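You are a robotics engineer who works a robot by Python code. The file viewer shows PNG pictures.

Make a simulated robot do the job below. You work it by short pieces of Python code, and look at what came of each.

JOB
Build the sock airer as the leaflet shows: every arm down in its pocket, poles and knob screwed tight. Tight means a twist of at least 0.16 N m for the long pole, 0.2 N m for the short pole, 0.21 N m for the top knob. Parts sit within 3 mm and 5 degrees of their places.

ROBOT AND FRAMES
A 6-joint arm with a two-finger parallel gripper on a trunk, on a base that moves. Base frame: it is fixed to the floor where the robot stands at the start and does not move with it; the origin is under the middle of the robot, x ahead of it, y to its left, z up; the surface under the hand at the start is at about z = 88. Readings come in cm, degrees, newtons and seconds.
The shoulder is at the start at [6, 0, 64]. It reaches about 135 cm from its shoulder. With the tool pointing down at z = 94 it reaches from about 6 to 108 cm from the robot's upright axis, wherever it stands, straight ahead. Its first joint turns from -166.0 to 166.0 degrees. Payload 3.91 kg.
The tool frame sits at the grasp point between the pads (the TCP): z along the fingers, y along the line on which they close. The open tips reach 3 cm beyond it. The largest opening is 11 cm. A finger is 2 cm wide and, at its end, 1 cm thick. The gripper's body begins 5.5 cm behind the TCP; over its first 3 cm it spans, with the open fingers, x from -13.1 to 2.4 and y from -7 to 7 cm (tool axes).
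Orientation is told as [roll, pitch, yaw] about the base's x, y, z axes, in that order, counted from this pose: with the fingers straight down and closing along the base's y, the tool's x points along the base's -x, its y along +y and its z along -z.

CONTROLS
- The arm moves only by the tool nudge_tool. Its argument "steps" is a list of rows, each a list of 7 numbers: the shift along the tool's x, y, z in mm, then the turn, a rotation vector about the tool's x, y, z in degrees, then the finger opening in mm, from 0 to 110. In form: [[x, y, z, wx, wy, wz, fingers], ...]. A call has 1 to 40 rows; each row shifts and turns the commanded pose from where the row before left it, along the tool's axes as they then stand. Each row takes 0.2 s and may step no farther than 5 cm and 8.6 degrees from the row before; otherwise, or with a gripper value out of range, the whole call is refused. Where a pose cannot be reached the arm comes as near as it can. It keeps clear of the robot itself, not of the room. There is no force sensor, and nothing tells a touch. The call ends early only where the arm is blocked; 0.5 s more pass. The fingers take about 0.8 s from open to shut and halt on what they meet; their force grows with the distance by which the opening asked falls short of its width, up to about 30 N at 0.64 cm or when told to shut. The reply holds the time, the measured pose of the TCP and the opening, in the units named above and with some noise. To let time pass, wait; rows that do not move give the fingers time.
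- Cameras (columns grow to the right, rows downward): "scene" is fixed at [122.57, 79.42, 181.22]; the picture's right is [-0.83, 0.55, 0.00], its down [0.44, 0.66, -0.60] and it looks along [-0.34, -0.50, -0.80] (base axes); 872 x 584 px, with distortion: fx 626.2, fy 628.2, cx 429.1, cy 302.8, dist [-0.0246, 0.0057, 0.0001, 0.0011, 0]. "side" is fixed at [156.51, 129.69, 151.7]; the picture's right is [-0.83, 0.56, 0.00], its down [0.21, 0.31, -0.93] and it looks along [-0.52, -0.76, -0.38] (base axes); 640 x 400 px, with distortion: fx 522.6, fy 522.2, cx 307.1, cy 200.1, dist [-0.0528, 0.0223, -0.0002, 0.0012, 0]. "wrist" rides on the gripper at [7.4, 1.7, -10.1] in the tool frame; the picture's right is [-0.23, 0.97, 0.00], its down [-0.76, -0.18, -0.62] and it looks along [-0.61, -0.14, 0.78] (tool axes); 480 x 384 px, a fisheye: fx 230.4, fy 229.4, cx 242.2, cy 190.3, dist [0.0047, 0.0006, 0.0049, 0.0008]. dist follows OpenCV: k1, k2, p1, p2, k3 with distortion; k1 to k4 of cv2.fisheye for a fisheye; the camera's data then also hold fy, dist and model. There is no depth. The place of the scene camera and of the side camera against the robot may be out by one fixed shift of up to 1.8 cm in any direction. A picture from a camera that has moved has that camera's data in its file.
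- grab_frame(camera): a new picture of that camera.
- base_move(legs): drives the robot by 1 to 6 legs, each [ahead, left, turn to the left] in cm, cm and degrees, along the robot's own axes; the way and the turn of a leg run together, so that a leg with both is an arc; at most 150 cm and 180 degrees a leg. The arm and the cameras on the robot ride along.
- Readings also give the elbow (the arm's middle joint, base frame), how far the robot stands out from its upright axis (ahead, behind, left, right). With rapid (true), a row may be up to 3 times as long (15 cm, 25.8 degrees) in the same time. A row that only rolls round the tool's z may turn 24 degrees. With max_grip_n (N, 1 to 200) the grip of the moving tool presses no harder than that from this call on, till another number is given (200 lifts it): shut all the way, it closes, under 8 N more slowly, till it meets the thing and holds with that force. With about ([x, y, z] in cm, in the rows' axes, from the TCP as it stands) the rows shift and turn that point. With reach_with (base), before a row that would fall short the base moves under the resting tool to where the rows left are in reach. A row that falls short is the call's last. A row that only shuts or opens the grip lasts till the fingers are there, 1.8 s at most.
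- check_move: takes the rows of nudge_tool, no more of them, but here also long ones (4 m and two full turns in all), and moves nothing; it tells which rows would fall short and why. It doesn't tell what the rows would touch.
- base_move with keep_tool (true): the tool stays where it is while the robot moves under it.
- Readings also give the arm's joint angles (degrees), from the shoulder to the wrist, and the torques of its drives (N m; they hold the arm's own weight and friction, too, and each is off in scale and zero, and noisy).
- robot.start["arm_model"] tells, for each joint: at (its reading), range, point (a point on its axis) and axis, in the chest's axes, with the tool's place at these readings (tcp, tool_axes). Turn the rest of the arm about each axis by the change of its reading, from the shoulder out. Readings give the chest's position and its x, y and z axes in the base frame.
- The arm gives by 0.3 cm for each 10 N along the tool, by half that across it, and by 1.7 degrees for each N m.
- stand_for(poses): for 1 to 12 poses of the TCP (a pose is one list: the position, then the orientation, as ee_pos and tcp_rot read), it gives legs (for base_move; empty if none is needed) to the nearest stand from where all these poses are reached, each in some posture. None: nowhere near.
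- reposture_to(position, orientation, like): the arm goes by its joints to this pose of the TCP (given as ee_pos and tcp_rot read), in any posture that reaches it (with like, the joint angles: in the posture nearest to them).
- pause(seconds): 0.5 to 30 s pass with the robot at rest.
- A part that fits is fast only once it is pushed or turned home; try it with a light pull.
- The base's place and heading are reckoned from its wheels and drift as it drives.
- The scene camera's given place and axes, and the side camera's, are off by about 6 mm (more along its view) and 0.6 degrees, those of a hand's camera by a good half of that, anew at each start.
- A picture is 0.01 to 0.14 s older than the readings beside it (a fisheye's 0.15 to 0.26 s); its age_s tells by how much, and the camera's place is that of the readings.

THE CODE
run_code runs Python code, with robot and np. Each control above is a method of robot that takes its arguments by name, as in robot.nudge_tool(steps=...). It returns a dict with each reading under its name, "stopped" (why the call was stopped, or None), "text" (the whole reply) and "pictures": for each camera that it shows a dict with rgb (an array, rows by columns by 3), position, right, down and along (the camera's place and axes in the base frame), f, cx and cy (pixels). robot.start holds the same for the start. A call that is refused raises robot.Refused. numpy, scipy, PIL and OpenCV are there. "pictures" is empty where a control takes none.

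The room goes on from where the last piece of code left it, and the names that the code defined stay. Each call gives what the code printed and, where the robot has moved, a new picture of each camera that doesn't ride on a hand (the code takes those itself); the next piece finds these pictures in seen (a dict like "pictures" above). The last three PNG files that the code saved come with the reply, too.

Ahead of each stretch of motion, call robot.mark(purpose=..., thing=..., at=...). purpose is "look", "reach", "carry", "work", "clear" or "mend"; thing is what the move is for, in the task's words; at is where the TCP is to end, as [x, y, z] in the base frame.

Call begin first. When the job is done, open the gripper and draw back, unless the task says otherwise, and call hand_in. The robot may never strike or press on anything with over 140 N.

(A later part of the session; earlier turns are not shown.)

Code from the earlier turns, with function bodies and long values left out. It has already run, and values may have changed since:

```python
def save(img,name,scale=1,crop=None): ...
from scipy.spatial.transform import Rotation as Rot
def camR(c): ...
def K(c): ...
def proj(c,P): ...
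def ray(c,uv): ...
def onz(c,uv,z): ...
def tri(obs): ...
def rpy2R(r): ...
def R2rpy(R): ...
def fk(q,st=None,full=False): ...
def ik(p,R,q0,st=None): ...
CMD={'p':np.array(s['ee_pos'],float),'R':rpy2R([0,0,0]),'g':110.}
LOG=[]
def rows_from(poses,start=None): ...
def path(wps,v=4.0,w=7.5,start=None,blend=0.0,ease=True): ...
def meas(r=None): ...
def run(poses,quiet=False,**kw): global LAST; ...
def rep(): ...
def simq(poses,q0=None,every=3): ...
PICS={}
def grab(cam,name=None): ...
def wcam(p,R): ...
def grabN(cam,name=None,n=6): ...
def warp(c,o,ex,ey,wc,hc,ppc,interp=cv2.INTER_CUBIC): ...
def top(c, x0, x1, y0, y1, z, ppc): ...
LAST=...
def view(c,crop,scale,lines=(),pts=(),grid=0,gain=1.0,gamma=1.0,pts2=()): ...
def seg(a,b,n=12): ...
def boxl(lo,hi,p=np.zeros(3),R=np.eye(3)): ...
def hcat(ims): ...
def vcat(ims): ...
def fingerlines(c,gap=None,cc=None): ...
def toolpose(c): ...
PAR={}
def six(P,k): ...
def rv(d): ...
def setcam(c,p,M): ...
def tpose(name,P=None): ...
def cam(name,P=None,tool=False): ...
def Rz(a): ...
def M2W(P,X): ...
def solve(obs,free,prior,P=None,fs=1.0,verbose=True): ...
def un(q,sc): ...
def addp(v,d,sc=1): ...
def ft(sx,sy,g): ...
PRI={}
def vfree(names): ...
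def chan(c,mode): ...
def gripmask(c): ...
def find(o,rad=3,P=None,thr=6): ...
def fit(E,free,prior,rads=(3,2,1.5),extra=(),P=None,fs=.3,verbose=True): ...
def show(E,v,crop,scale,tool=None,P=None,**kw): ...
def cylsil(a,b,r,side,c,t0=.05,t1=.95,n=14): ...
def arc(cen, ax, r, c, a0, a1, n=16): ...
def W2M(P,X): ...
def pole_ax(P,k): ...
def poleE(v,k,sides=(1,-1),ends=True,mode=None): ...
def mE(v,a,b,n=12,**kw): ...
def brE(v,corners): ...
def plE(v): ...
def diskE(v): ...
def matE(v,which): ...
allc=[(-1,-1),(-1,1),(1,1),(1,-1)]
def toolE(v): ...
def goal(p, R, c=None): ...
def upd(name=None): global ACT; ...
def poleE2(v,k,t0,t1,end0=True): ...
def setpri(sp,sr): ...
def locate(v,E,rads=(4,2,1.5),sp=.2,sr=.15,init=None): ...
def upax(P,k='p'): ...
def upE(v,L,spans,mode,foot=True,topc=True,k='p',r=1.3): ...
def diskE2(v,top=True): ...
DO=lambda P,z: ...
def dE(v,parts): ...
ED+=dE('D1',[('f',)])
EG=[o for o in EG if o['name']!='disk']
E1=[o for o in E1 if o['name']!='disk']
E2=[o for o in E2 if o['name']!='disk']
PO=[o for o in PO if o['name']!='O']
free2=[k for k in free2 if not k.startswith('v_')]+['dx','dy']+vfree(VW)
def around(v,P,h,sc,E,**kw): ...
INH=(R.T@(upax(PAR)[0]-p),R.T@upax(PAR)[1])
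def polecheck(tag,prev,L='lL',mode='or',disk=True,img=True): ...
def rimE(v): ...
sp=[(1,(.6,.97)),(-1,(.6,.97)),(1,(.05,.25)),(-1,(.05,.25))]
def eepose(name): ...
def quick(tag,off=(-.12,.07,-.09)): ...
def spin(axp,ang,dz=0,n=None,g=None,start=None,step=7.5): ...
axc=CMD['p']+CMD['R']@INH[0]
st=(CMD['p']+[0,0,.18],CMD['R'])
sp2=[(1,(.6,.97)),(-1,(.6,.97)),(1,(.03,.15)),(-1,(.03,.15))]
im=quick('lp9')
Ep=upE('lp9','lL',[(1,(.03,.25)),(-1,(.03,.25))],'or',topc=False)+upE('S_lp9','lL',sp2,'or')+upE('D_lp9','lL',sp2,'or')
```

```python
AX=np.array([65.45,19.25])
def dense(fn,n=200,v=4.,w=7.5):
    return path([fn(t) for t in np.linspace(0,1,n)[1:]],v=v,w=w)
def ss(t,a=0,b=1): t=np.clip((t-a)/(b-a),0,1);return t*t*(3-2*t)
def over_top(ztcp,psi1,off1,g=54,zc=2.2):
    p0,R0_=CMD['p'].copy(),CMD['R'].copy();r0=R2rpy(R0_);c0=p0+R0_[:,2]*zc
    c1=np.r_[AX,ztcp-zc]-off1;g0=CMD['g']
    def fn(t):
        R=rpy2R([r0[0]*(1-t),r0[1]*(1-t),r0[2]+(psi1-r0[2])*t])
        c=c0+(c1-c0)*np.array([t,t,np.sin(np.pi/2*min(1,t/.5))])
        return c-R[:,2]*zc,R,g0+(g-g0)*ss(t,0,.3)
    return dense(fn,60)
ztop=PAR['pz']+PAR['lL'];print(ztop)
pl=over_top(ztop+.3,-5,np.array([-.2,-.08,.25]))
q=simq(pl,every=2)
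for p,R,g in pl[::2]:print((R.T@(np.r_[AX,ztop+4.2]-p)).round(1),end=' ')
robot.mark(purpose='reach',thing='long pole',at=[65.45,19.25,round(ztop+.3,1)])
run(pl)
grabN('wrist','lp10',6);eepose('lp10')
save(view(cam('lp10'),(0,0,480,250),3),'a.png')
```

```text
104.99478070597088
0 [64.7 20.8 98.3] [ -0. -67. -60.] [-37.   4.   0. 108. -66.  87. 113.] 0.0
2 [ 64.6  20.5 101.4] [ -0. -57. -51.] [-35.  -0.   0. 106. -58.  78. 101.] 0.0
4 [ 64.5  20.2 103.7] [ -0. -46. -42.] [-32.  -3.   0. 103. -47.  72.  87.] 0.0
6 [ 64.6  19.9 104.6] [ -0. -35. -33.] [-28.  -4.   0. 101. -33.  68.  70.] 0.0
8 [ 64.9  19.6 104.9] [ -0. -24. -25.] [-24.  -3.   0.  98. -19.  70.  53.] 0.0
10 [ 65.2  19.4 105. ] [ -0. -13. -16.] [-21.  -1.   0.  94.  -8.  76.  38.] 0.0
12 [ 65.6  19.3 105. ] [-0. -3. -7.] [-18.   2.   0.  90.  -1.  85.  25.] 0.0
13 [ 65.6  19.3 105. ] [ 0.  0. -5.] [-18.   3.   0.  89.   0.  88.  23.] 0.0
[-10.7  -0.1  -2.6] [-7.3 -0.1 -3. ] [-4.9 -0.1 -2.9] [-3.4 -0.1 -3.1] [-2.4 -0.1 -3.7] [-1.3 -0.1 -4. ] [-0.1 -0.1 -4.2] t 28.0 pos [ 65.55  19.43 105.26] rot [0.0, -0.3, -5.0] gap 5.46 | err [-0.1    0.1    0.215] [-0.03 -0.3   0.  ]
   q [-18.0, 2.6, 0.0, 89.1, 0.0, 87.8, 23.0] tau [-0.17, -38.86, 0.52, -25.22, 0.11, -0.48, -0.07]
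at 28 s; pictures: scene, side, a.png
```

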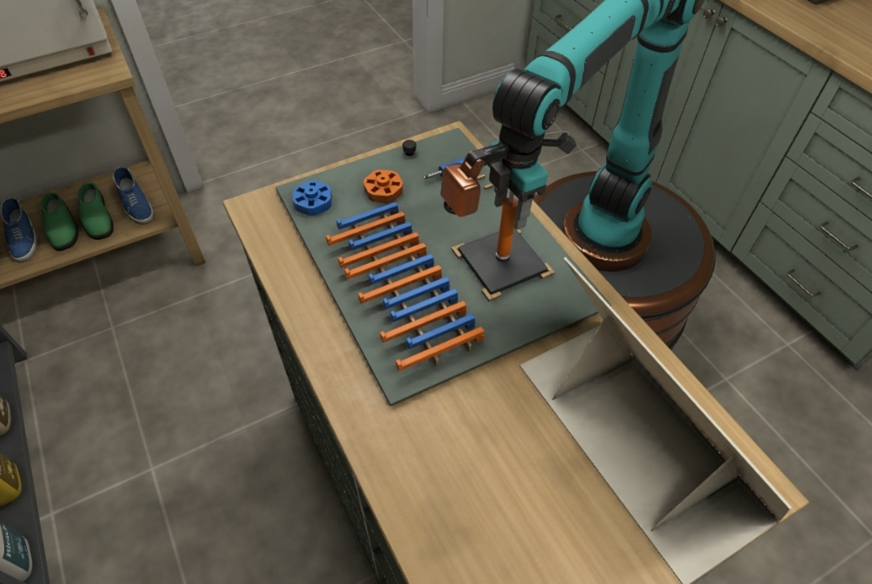

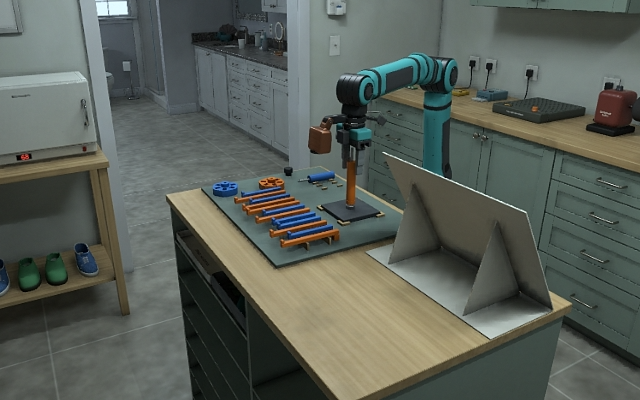

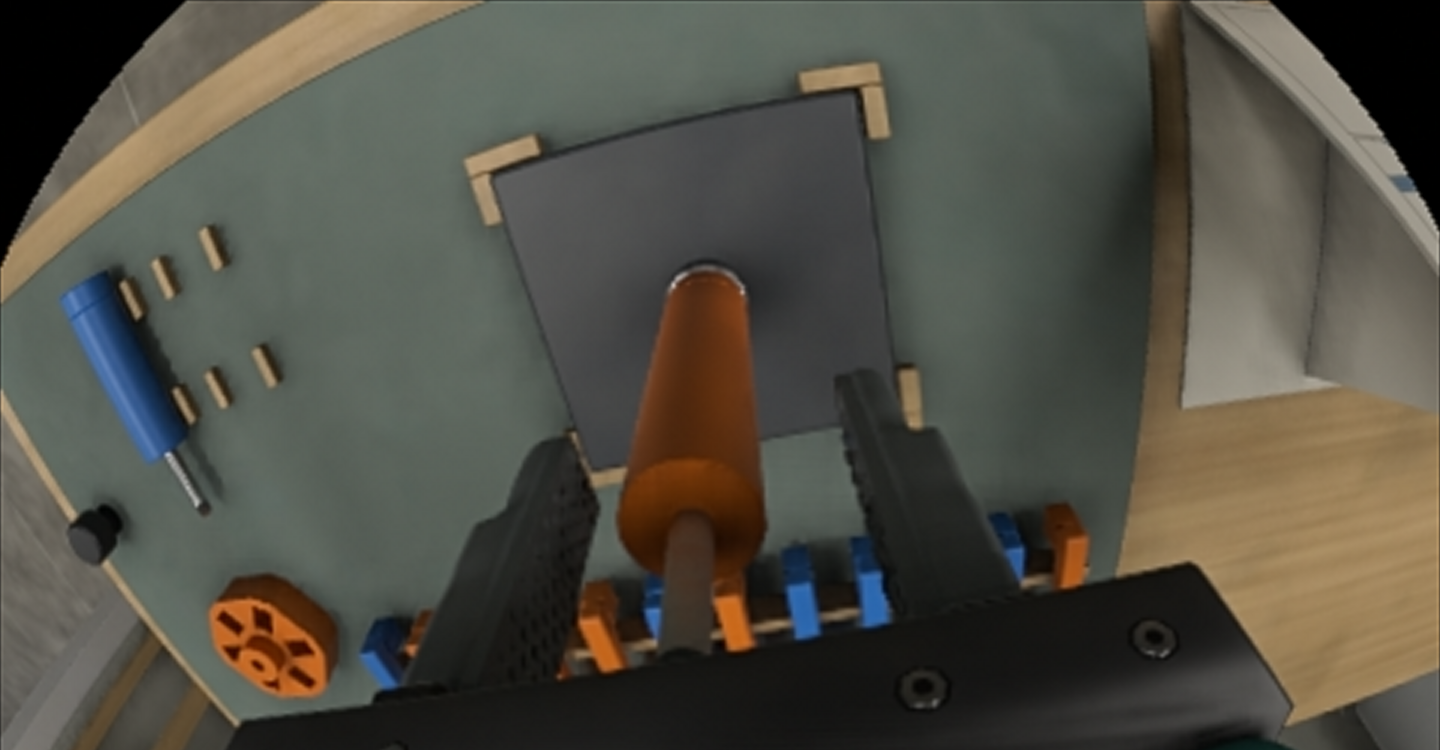

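```python
def initv(tag,off=(-.12,.07,-.05),sp=.15,sr=.1):
    eepose(tag)
    for i in range(6):PAR[f'v_{tag}_{i}']=(list(off)+[0,0,0])[i];PRI[f'v_{tag}_{i}']=(PAR[f'v_{tag}_{i}'],sp if i<3 else sr)
    return [f'v_{tag}_{i}' for i in range(6)]
def topE(v,L,mode,k='p',r=1.3,t0=.1):
    E=upE(v,L,[(1,(t0,.97)),(-1,(t0,.97))],mode,foot=False,topc=False,k=k)
    for o in E:o['nomask']=False
    for a0,a1 in((95,135),(225,265)):E.append(dict(v=v,sil=1,mode=mode,name='top',f=lambda P,c,a0=a0,a1=a1:arc(upax(P,k)[0]+upax(P,k)[1]*P[L],upax(P,k)[1],r,c,a0,a1,6)))
    E.append(dict(v=v,sil=1,mode='rgb',thr=4,name='topn',f=lambda P,c:arc(upax(P,k)[0]+upax(P,k)[1]*P[L],upax(P,k)[1],r,c,-70,70,12)))
    return E
def baseE(v): return brE(v,allc)+plE(v)
fr=initv('lp10');PAR.update(pa=0.,pb=0.)
E10=topE('lp10','lL','or')+baseE('lp10')+matE('lp10',['x0','y1'])+poleE('lp10','k')
fit(E10,fr,PRI,rads=(4,2,1.5));upd('lp10');print(six(PAR,'v_lp10_'),ACT[0],R2rpy(ACT[1]),'pole top in tool',ACT[1].T@(upax(PAR)[0]+[0,0,PAR['lL']]-ACT[0]))
def roll(ang,dz=0,g=None,step=22.,start=None):
    p0,R0_=(CMD['p'],CMD['R']) if start is None else start
    n=int(np.ceil(abs(ang)/step));wt=np.ones(n+1) if n>=3 else np.ones(n)
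    if n>=3:wt[0]=wt[-1]=.5
    g=CMD['g'] if g is None else g
    # ang: about the tool's z (positive = clockwise from above)
    return [(p0+R0_[:,2]*dz*t,R0_@rv([0,0,ang*t]),g) for t in np.cumsum(wt)/wt.sum()]
run(roll(-168-LAST['joint angles'][6],g=44))
grabN('wrist','lp11',6);fr11=initv('lp11')
E11=topE('lp11','lL','or')+baseE('lp11')+matE('lp11',['x0'])
fit(E11,fr11,PRI,rads=(4,2,1.5));upd('lp11');print(six(PAR,'v_lp11_'),ACT[0],R2rpy(ACT[1]),'pole top in tool',ACT[1].T@(upax(PAR)[0]+[0,0,PAR['lL']]-ACT[0]))
save(vcat([show(E10,'lp10',(0,0,480,230),2.5),show(E11,'lp11',(0,0,480,230),2.5)]),'a.png')
```

```text
n 173 mad 0.3 rms 0.61
[-0.053  0.112 -0.164 -0.069  0.081 -0.109] [ 65.497  19.542 105.096] [-0.032 -0.256 -5.115] pole top in tool [ 0.021 -0.285  0.102]
t 30.5 pos [ 65.56  19.26 105.18] rot [-0.1, 0.2, -173.8] gap 4.35 | err [-0.09  -0.07   0.135] [ 0.12 -0.19  0.2 ]
   q [-17.9, 2.5, 0.0, 89.3, 0.0, 87.7, -168.3] tau [-0.45, -37.49, 1.63, -26.13, 0.0, 0.1, -0.12]

n 106 mad 0.58 rms 0.7
[-0.153  0.161 -0.014 -0.259  0.005 -0.207] [ 65.407  19.421 105.166] [   0.187    0.21  -174.057] pole top in tool [0.027 0.164 0.172]
at 31 s; pictures: scene, side, a.png
```

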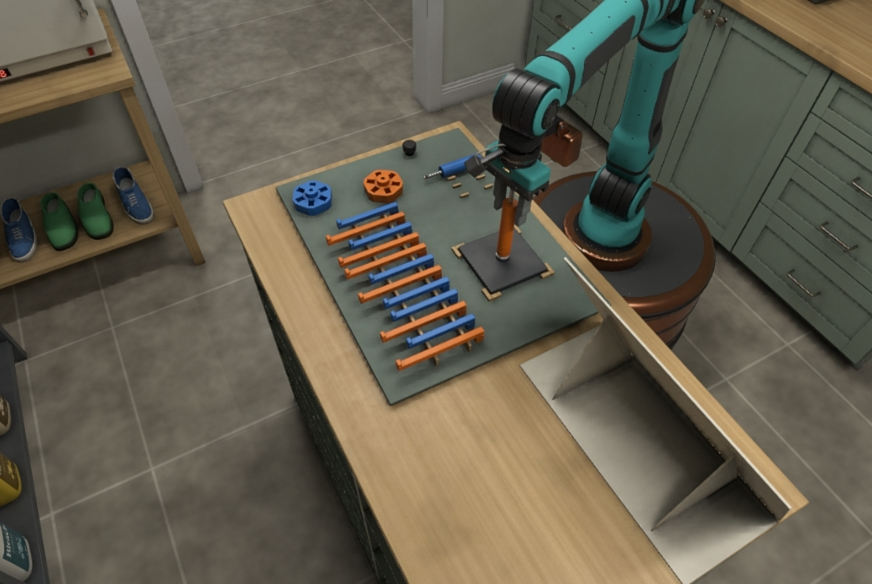

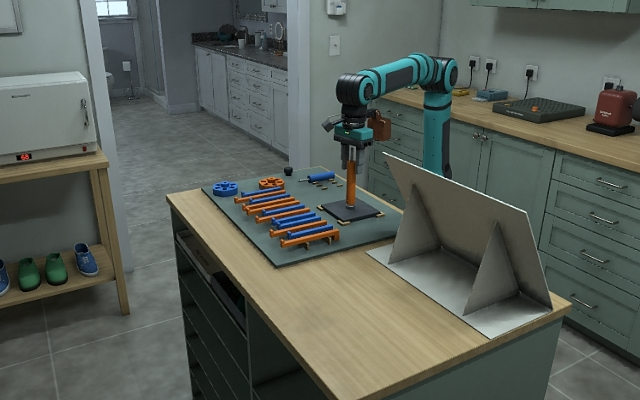

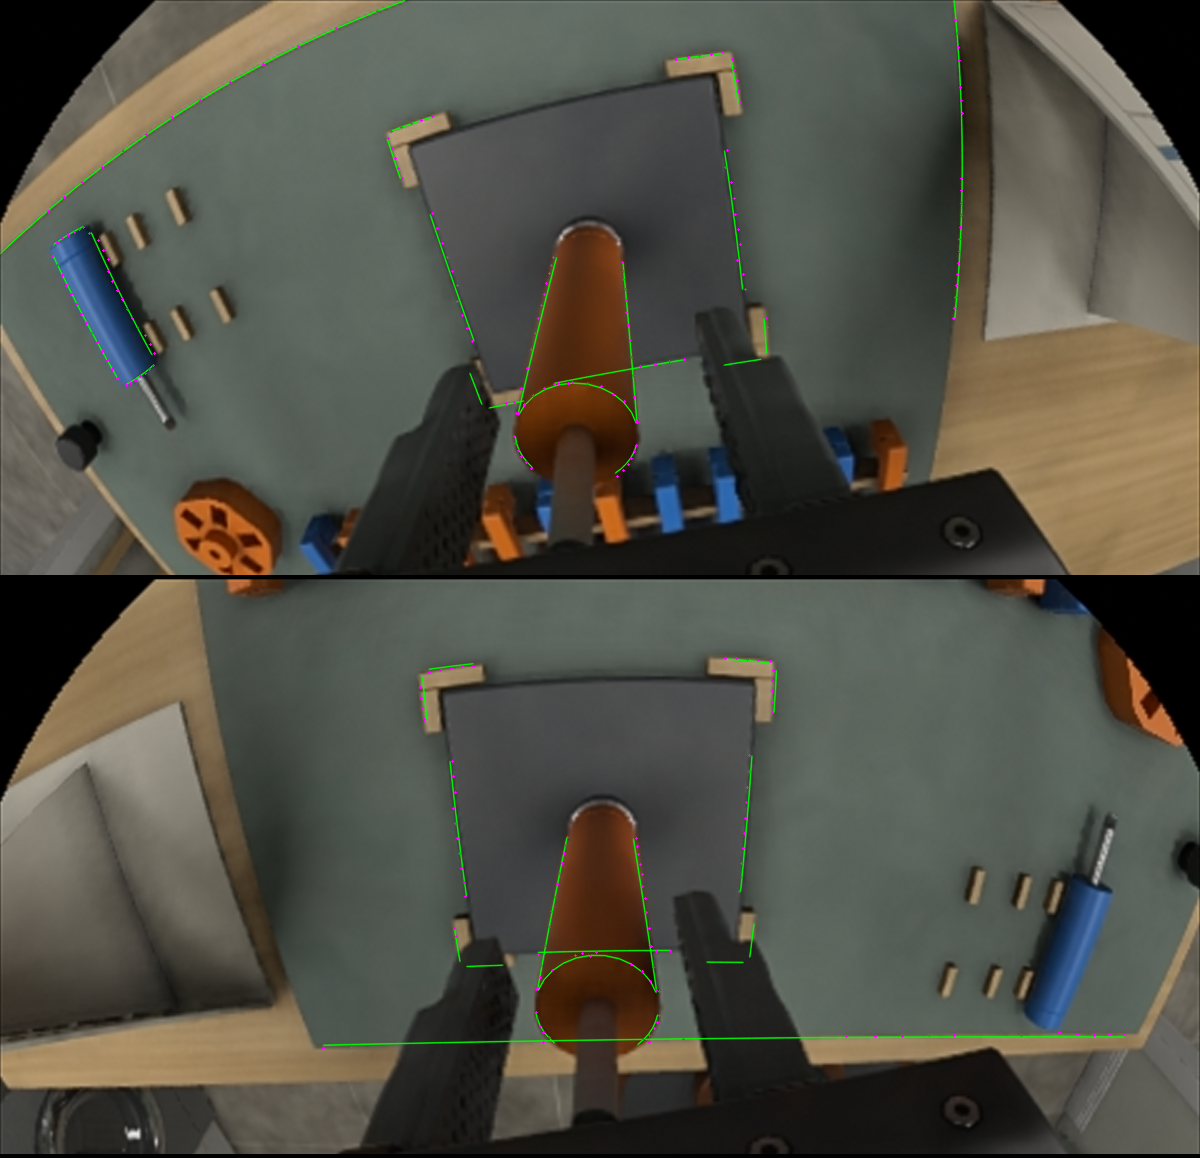

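```python
def nopole(E):
    out=[]
    for o in E:
        if o['name'] in('pl','matx0'):
            def vis(X,uv,c):
                a,u=upax(PAR);d=X-c['position'];
                # hidden behind the upright pole?
                t=((a[:2]-c['position'][:2])@d[:,:2].T)/(d[:,:2]**2).sum(1)
                Q=c['position']+d*t[:,None]
                return ~((np.linalg.norm(Q[:,:2]-a[:2],axis=1)<1.7)&(t<1))
            o['vis']=vis
        out.append(o)
    return out
E10=nopole(E10);E11=nopole(E11)+poleE('lp11','k')+matE('lp11',['y1'])
for o in E10+E11:
    if o['name']=='pl':o['w']=.15
VW=['W0','leaf2','base1','lp1','lp2','lp4','lp10','lp11']
for v in VW:
    p,R=tpose(v);eepose(v);p0,R0_=PICS[v]['tp']
    for i,x in enumerate(np.r_[p-p0,np.degrees(Rot.from_matrix(R@R0_.T).as_rotvec())]):PAR[f'v_{v}_{i}']=x
free2=[k for k in free2 if not k.startswith('v_')]+vfree(VW);setpri(.12,.1)
Epw=[o for o in Ep if o['v']!='lp9']
EALL=EG+E1+E2+ED+E10+E11+Epw
use=fit(EALL,free2+['px','py','pz','pa','pb'],PRI,rads=(3,2,1.5),extra=PO)
for v in VW:print(v,six(PAR,f'v_{v}_'))
print([(o['v'],o['name'],round(float(np.median(o['res'])),1)) for o in use if abs(np.median(o['res']))>.45])
for v in['lp10','lp11']:
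    p,R=tpose(v);a,u=upax(PAR);print(v,p,R2rpy(R),'top in tool',R.T@(a+u*PAR['lL']-p),'world',a+u*PAR['lL']-p)
```

```text
w0=-0.848(0.04) w1=0.190(0.02) w2=0.190(0.06) w3=-0.069(0.06) w4=-0.209(0.10) w5=0.313(0.11) s0=-0.207(0.38) s1=-0.461(0.29) s2=0.856(0.55) s3=-0.144(0.15) s4=0.195(0.16) s5=0.178(0.15) d0=0.189(0.75) d1=-0.995(0.71) d2=0.703(0.65) d3=0.189(0.18) d4=-0.344(0.23) d5=-0.360(0.27) th=-6.464(0.12) bx=65.532(0.06) by=19.146(0.05) zm=88.958(0.10) zb=90.053(0.09) hb=7.297(0.03) zd=91.639(0.09) mx0=-12.922(0.04) mx1=32.539(0.26) my0=-41.417(0.14) my1=18.493(0.07) fw=0.977(0.03) fz=2.993(0.05) fg=0.040(0.02) zp=90.642(0.08) hp=6.337(0.04) rd=1.361(0.02) lx=-10.409(0.04) ly=-21.628(0.07) lth=-0.059(0.19) lL=12.839(0.06) lz=90.665(0.10) lr=1.302(0.01) kx=-10.413(0.04) ky=-27.564(0.10) kth=-0.218(0.37) kL=9.343(0.06) kz=90.661(0.11) kr=1.297(0.01) dx=0.025(0.03) dy=-0.030(0.03) px=65.441(0.09) py=19.083(0.06) pz=92.257(0.09) pa=0.194(0.32) pb=0.061(0.17)
n 1501 mad 0.16 rms 0.36
W0 [-0.007  0.014  0.015 -0.03  -0.008  0.032]
leaf2 [ 0.162  0.024 -0.026  0.032 -0.032  0.036]
base1 [-0.119  0.017 -0.    -0.119  0.039  0.062]
lp1 [ 0.007 -0.035  0.056  0.056 -0.021  0.123]
lp2 [0.134 0.002 0.08  0.03  0.008 0.082]
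lp4 [-0.02   0.04  -0.056  0.009 -0.003  0.001]
lp10 [-0.01  -0.057 -0.107  0.029  0.023 -0.058]
lp11 [-0.147  0.008  0.023 -0.026  0.015 -0.231]
[('D1', 'br', -0.5), ('base1', 'br', 0.5), ('base1', 'pl', -1.1), ('base1', 'pl', 0.6), ('leaf2', 'br', 0.9), ('D1', 'lside', -0.6), ('leaf2', 'matx0', 0.6), ('lp4', 'dtop', -0.8), ('lp4', 'dtop', 1.0), ('lp10', 'top', -0.7), ('lp11', 'br', -1.0), ('lp11', 'br', -0.7), ('lp11', 'br', -0.5), ('lp11', 'pl', -0.5), ('lp11', 'kend', 1.2), ('lp11', 'kend', 1.0)]
lp10 [ 65.54   19.373 105.153] [ 0.071 -0.306 -5.065] top in tool [ 0.031 -0.28   0.056] world [-0.055 -0.277 -0.057]
lp11 [ 65.413  19.268 105.203] [  -0.046    0.225 -174.082] top in tool [0.053 0.178 0.107] world [ 0.072 -0.172 -0.107]
at 31 s; pictures: none, as the robot has not moved
```

```python
robot.mark(purpose='work',thing='long pole',at=[65.45,19.15,105])
run([(CMD['p']+[.05,-.19,0],CMD['R'],34)],quiet=True)
run([(CMD['p'],CMD['R'],0)],max_grip_n=15)
def stroke(ang,dz,step=20.):
    try: return run(roll(ang,dz,step=step))
    except robot.Refused as e:
        print('refused',e);return run(roll(ang,dz,step=8.4))
def poleh(tag,L='lL',mode='or',spans=((.03,.15),(.3,.65)),img=False,cams='SD'):
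    grabN('scene','S_'+tag,6);grabN('side','D_'+tag,6)
    sp=[(s_,t) for t in spans for s_ in(1,-1)]
    E=[]
    for k in cams:E+=upE(k+'_'+tag,L,sp,mode,topc=False)
    fit(E,['px','py','pz','pa','pb'],PRI,rads=(2,1.5),verbose=False)
    print('foot',upax(PAR)[0],'over disc',round(PAR['pz']-PAR['zd'],3),'tilt',round(PAR['pa'],2),round(PAR['pb'],2))
    return E
poleh('t0')
stroke(168,.2)
poleh('t1')
grabN('wrist','lp12',4)
save(hcat([around('S_t0',DO(PAR,92),14,16,[]),around('S_t1',DO(PAR,92),14,16,[]),view(cam('lp12'),(170,70,300,200),3.45)]),'a.png')
```

```text
t 32.2 pos [ 65.47  19.19 105.27] rot [0.0, 0.0, -173.9] gap 2.61 | err [-0.23   0.05   0.225] [-0.  -0.   0.1]
   q [-17.8, 2.6, 0.0, 89.1, 0.0, 88.0, -168.4] tau [0.03, -37.25, 1.72, -25.6, -0.16, -0.46, -0.17]
foot [65.387 19.012 92.124] over disc 0.486 tilt -2.4 -2.52
t 34.7 pos [ 65.54  19.09 105.26] rot [0.1, 0.2, 18.0] gap 2.62 | err [-0.16  -0.05   0.415] [ 0.03  0.22 -0.  ]
   q [-17.8, 2.8, 0.0, 89.0, 0.1, 88.3, -0.2] tau [-2.58, -33.34, 1.77, -23.24, 0.39, -1.35, -0.14]
foot [65.42  19.027 92.018] over disc 0.379 tilt -4.64 -4.8
at 35 s; pictures: scene, side, a.png
```

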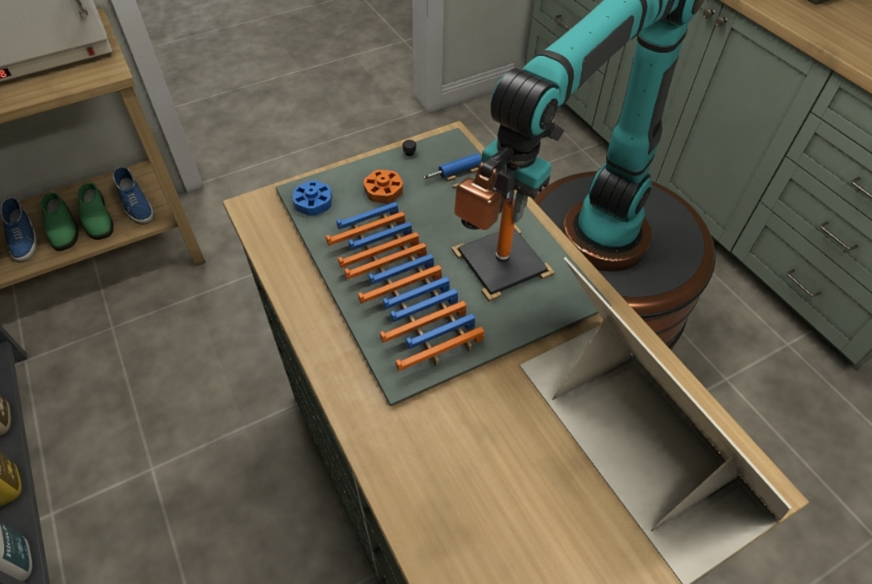

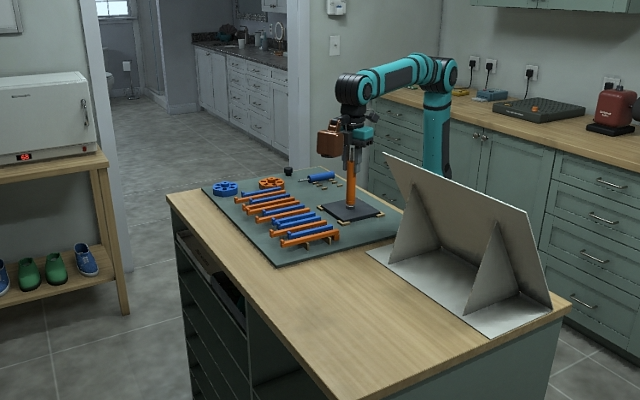

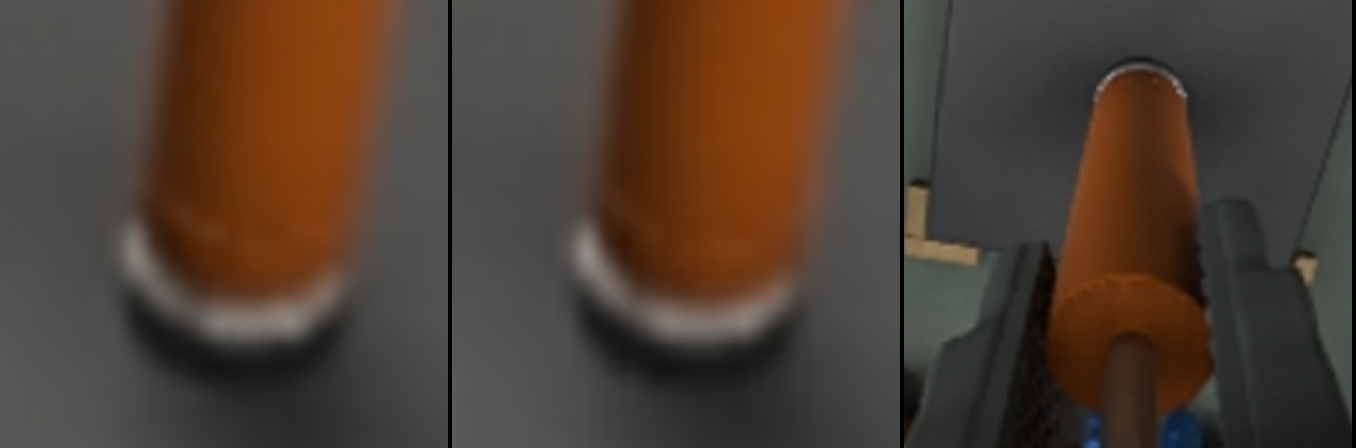

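```python
PAR.update(px=65.48,py=19.1,pa=0.,pb=0.,pz=92.15)
def poleh(tag,L='lL',mode='or',take=True):
    if take:grabN('scene','S_'+tag,8);grabN('side','D_'+tag,8)
    out=[]
    for k in 'SD':
        E=upE(k+'_'+tag,L,[],mode,topc=False);fit(E,['pz'],PRI,rads=(2,1.5),verbose=False);out.append(round(PAR['pz'],3))
    print(tag,'foot z (scene, side)',out)
poleh('t0',take=False);poleh('t1',take=False)
stroke(168,.03)
poleh('t2')
save(vcat([hcat([around(f'S_t{i}',DO(PAR,92),14,14,[]) for i in range(3)]),hcat([around(f'D_t{i}',DO(PAR,92),10,19.6,[]) for i in range(3)])]),'a.png')
```

```text
t0 foot z (scene, side) [92.319, 92.267]
t1 foot z (scene, side) [92.25, 92.212]
t 37.2 pos [ 65.62  19.12 105.09] rot [0.1, 0.1, -150.1] gap 2.62 | err [-0.08  -0.02   0.275] [-0.04 -0.14 -0.1 ]
   q [-17.8, 2.7, 0.0, 89.2, -0.1, 88.0, 167.9] tau [0.65, -32.39, 1.44, -22.89, -0.36, -0.62, -0.18]
t2 foot z (scene, side) [92.203, 92.137]
at 37 s; pictures: scene, side, a.png
```

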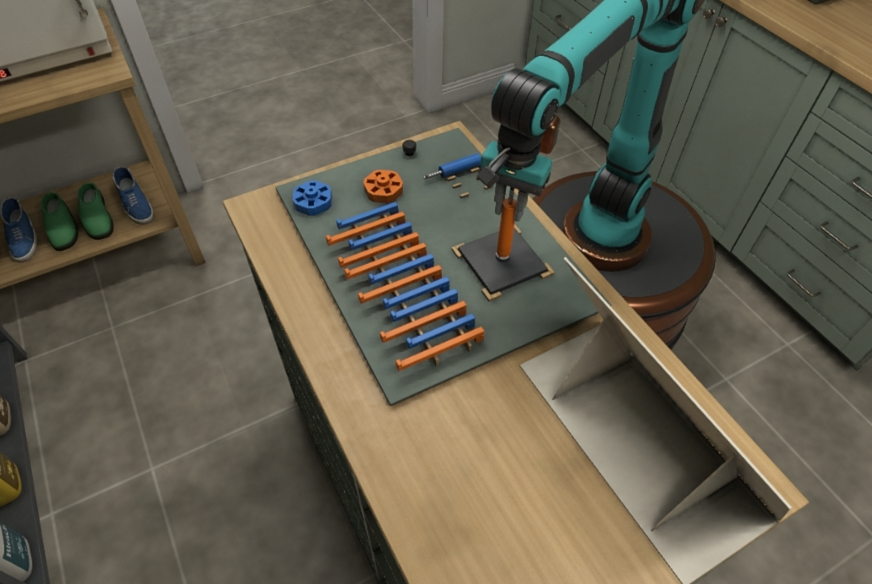

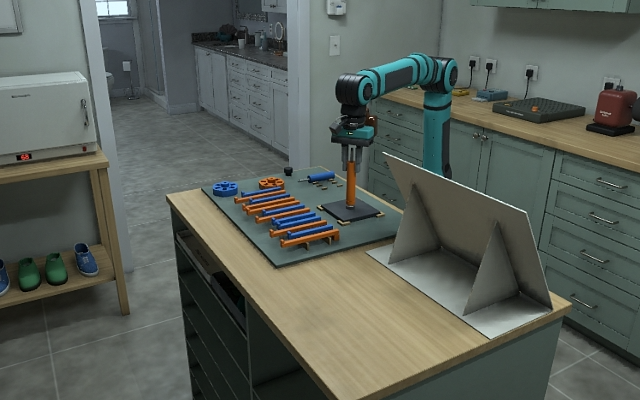

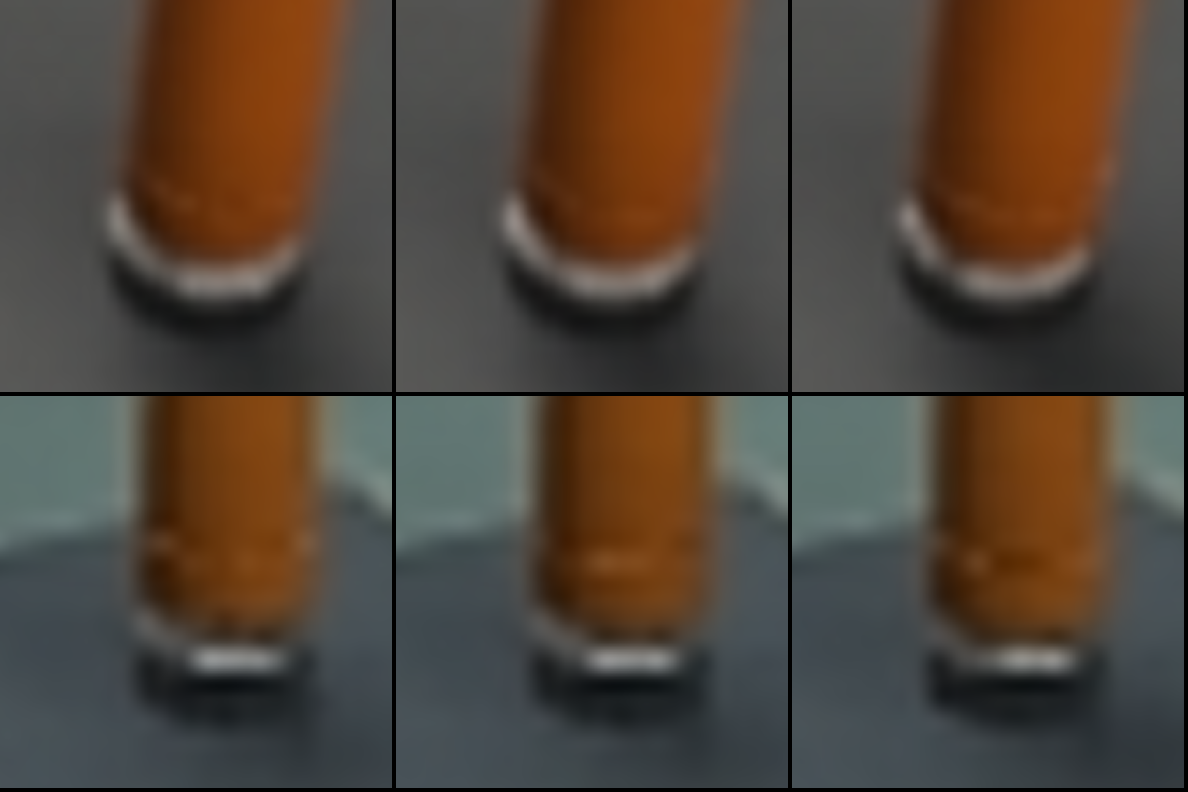

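```python
def restroke(gopen,gpre,F,ang=336,dz=.12,lift=0.):
    q7=LAST['joint angles'][6]
    pl=[(CMD['p'],CMD['R'],gopen)]
    rb=roll(-168-q7,-lift,g=gopen,step=23.5)
    rb[-2:]=[(p,R,gpre) for p,R,g in rb[-2:]]
    pl+=rb+[(rb[-1][0],rb[-1][1],0)]
    run(pl,max_grip_n=F,quiet=True)
    print('regrip gap',LAST['finger_gap'],'tau7',LAST['joint torques'][6])
    return stroke(ang,dz,step=23)
for i in (3,4):
    r=restroke(38,33,15,lift=.1 if i==3 else 0)
    poleh(f't{i}')
    if r['stopped'] or r['joint torques'][6]>.05:break
save(vcat([hcat([around(f'S_t{j}',DO(PAR,92),14,14,[]) for j in range(2,i+1)]),hcat([around(f'D_t{j}',DO(PAR,92),10,19.6,[]) for j in range(2,i+1)])]),'a.png')
```

```text
regrip gap 2.62 tau7 -0.11
t 45.8 pos [ 65.73  19.09 105.11] rot [0.1, 0.1, -150.6] gap 2.6 | err [ 0.03  -0.05   0.315] [-0.04 -0.14 -0.5 ]
   q [-17.9, 2.7, 0.0, 89.2, -0.1, 87.8, 168.4] tau [-1.15, -40.73, 0.93, -24.14, 0.19, 1.18, -0.11]
t3 foot z (scene, side) [91.989, 92.065]
regrip gap 2.63 tau7 -0.11
t 54.2 pos [ 65.58  19.07 104.82] rot [0.1, -0.1, -149.7] gap 2.66 | err [-0.12  -0.07   0.145] [-0.14  0.04  0.  ]
   q [-17.8, 2.7, 0.0, 89.5, -0.1, 87.7, 167.5] tau [0.78, -36.28, 1.44, -26.05, -0.34, -0.63, -0.14]
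t4 foot z (scene, side) [91.886, 91.909]
at 54 s; pictures: scene, side, a.png
```

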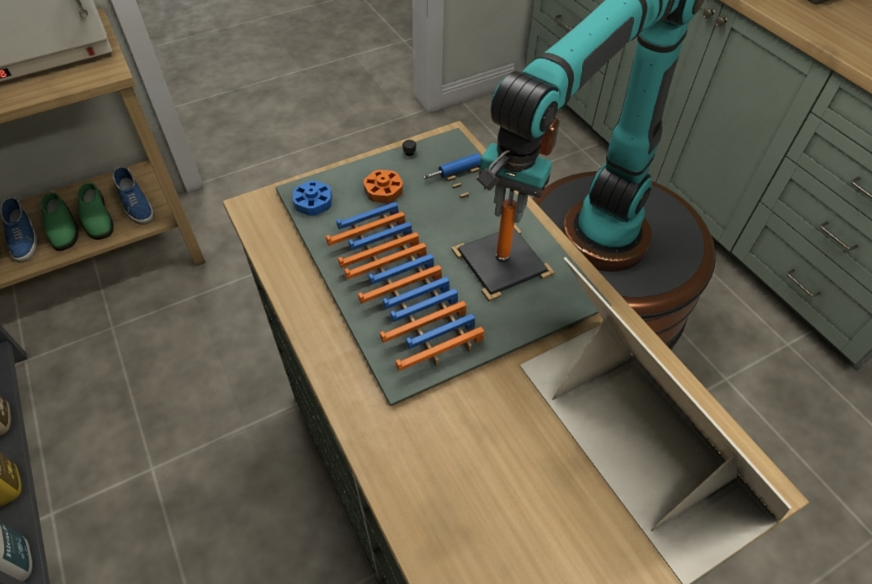

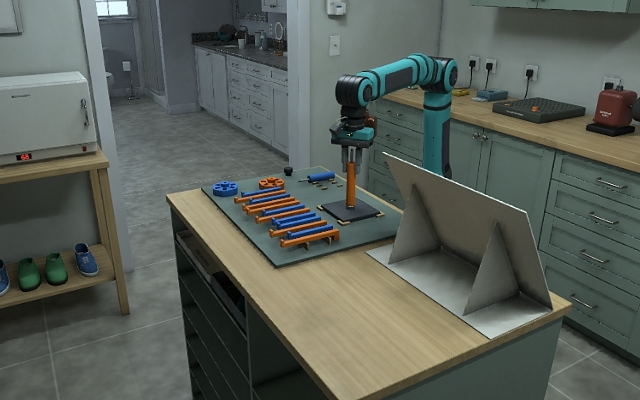

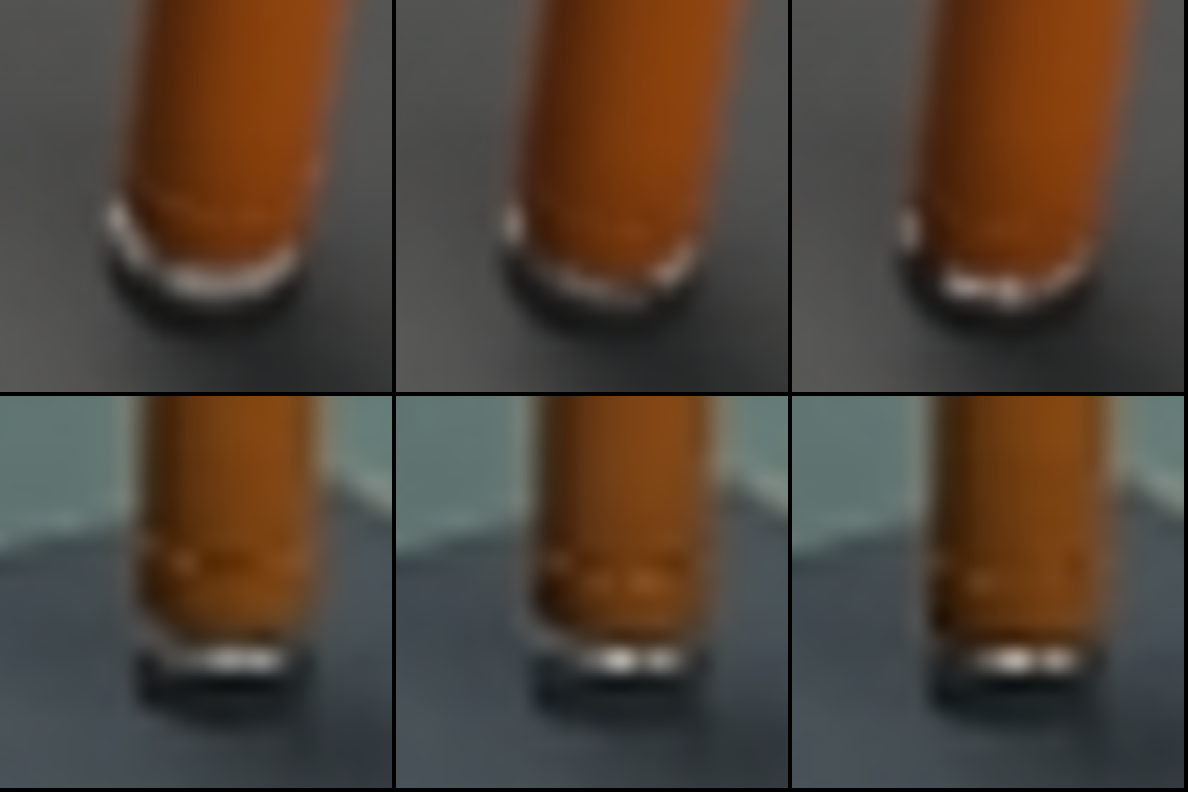

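```python
r=restroke(38,33,15,ang=168,dz=.06)
if r['joint torques'][6]<.03 and not r['stopped']:r=stroke(168,.06,23)
poleh('t5')
save(vcat([hcat([around(f'S_t{j}',DO(PAR,92),14,14,[]) for j in range(4,6)]),hcat([around(f'D_t{j}',DO(PAR,92),10,19.6,[]) for j in range(4,6)])]),'a.png')
```

```text
regrip gap 2.63 tau7 -0.04
t 61.3 pos [ 65.62  19.12 104.89] rot [0.1, 0.2, 17.6] gap 2.63 | err [-0.08  -0.02   0.275] [ 0.03  0.22 -0.2 ]
   q [-17.8, 2.8, 0.0, 89.4, 0.1, 87.8, 0.2] tau [0.46, -37.98, 0.32, -26.01, -0.55, -1.34, -0.13]
t 63.6 pos [ 65.56  19.11 104.8 ] rot [0.2, 0.2, -150.1] gap 2.63 | err [-0.14  -0.03   0.245] [-0.07 -0.27  0.1 ]
   q [-17.9, 2.6, 0.0, 89.7, -0.2, 87.4, 168.0] tau [-1.75, -38.46, 1.67, -24.86, 0.5, -0.02, -0.21]
t5 foot z (scene, side) [91.744, 91.858]
at 64 s; pictures: scene, side, a.png
```

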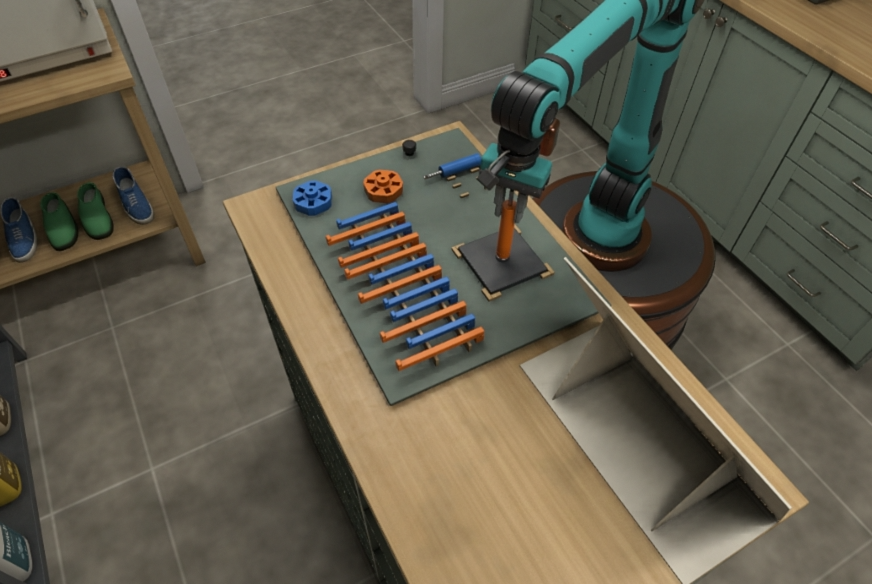

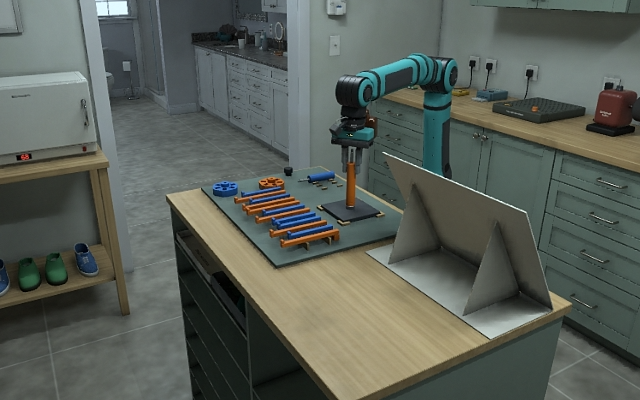

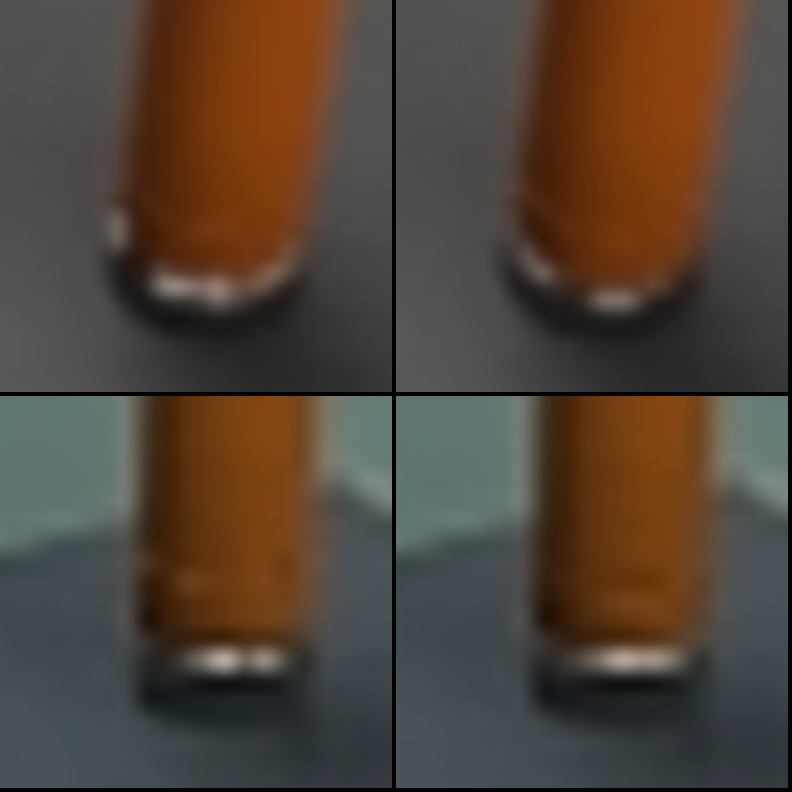

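```python
r=restroke(38,33,15,ang=84,dz=.03)
for k in range(3):
    if abs(r['joint torques'][6]+.13)>.15 or r['stopped']:break
    r=stroke(84,.03,23)
poleh('t6')
save(vcat([hcat([around(f'S_t{j}',DO(PAR,92),14,14,[]) for j in range(5,7)]),hcat([around(f'D_t{j}',DO(PAR,92),10,19.6,[]) for j in range(5,7)])]),'a.png')
```

```text
regrip gap 2.64 tau7 -0.21
t 70.0 pos [ 65.74  19.18 104.64] rot [0.1, 0.0, 102.3] gap 2.63 | err [0.04  0.04  0.115] [-0.02  0.1   0.5 ]
   q [-17.8, 2.6, 0.0, 89.6, 0.0, 87.6, -84.5] tau [-0.03, -40.32, 0.88, -27.02, 0.29, -0.31, 0.04]
t6 foot z (scene, side) [91.741, 91.816]
at 70 s; pictures: scene, side, a.png
```

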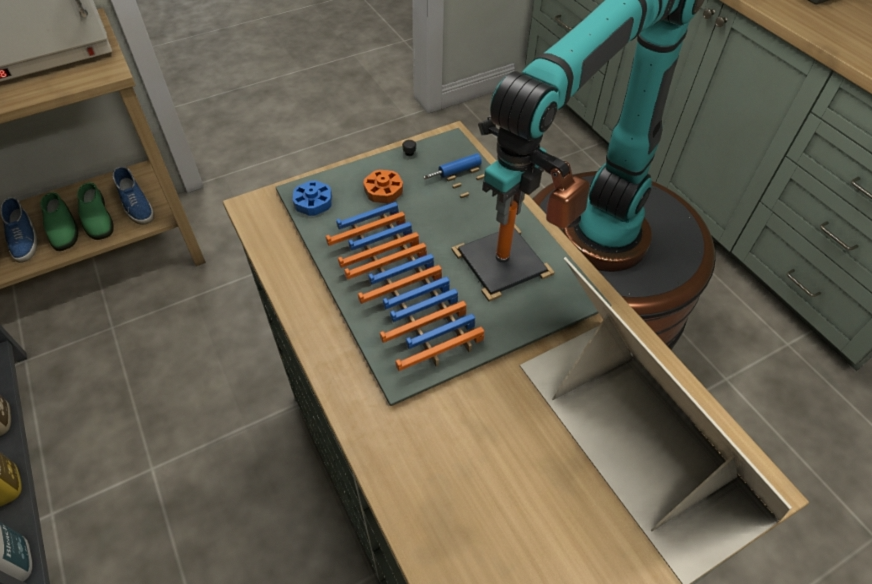

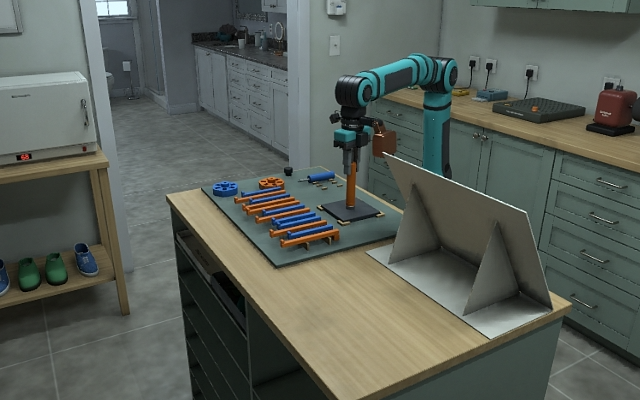

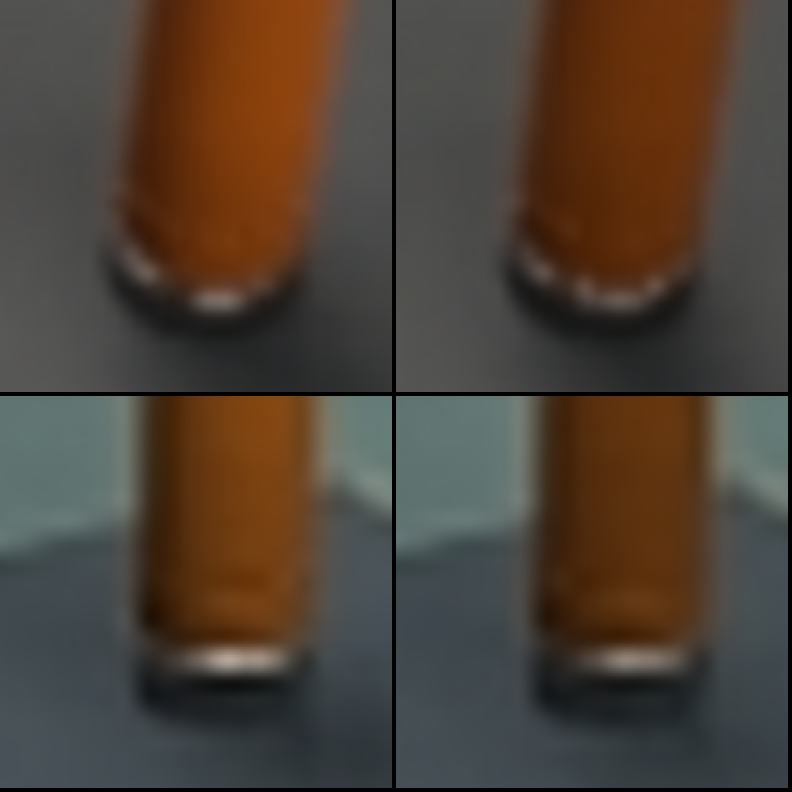

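```python
base7=[l[1]['joint torques'][6] for l in LOG[:-1]];print(np.mean(base7),np.std(base7),len(base7))
def tau7(n=4):
    global LAST
    v=[LAST['joint torques'][6]]
    for i in range(n):
        LAST=robot.pause(seconds=.5);v.append(LAST['joint torques'][6])
    print('tau7',v,'twist %.2f'%(np.mean(v)-np.mean(base7)));return np.mean(v)-np.mean(base7)
tau7(2)
stroke(20,.0,10)
tau7(3)
```

```text
-0.12785714285714286 0.05413984160467771 28
tau7 [0.04, 0.0, -0.13] twist 0.10
t 71.9 pos [ 65.74  19.17 104.64] rot [0.0, 0.0, 82.0] gap 2.61 | err [0.04  0.03  0.115] [-0.  -0.   0.2]
   q [-17.8, 2.6, 0.0, 89.6, 0.0, 87.6, -64.3] tau [-1.99, -38.49, 1.56, -25.25, 0.16, -0.31, -0.09]
tau7 [-0.09, -0.09, -0.08, 0.06] twist 0.08
at 73 s; pictures: scene, side
```

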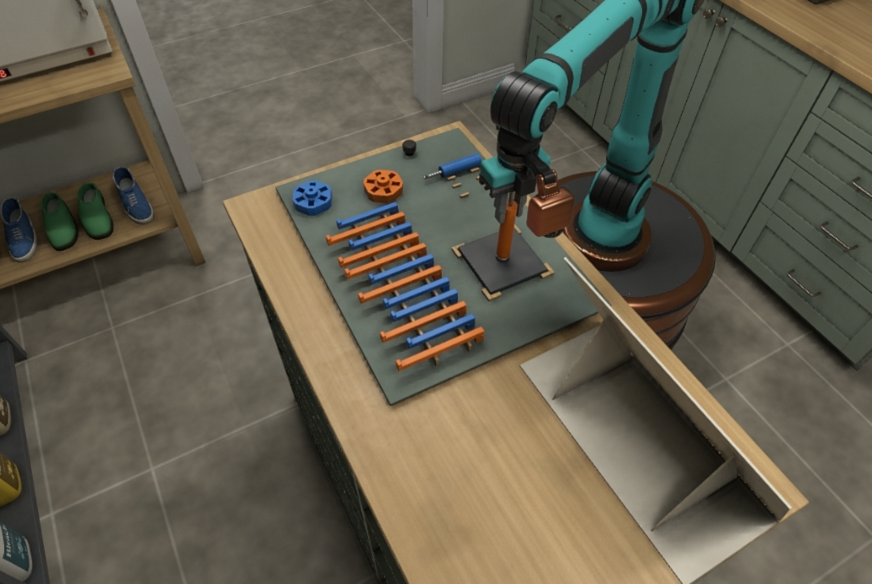

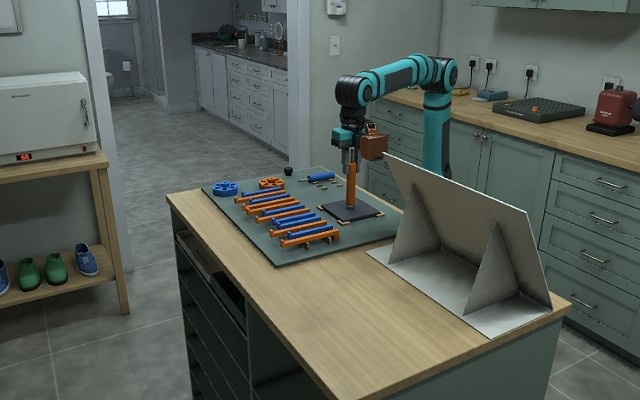

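```python
run([(CMD['p'],CMD['R'],0)],max_grip_n=30)
grabN('wrist','lp13',4)
stroke(24,.0,8)
tau7(3)
grabN('wrist','lp14',4)
save(hcat([view(cam(n),(180,110,290,230),6,gamma=.6) for n in('lp13','lp14')]),'a.png')
```

```text
t 74.0 pos [ 65.75  19.17 104.64] rot [0.1, 0.0, 82.0] gap 2.6 | err [0.05  0.03  0.115] [0.01 0.1  0.2 ]
   q [-17.7, 2.7, 0.0, 89.6, 0.0, 87.6, -64.4] tau [0.24, -37.13, 1.07, -25.94, 0.2, -0.56, 0.12]
t 75.4 pos [ 65.73  19.24 104.65] rot [-0.1, 0.0, 58.4] gap 2.62 | err [0.03  0.1   0.125] [-0.05 -0.08  0.6 ]
   q [-17.8, 2.6, 0.0, 89.6, 0.0, 87.5, -40.6] tau [0.74, -40.52, 1.4, -24.35, 0.35, 0.61, -0.02]
tau7 [-0.02, 0.16, 0.1, 0.14] twist 0.22
at 77 s; pictures: scene, side, a.png
```

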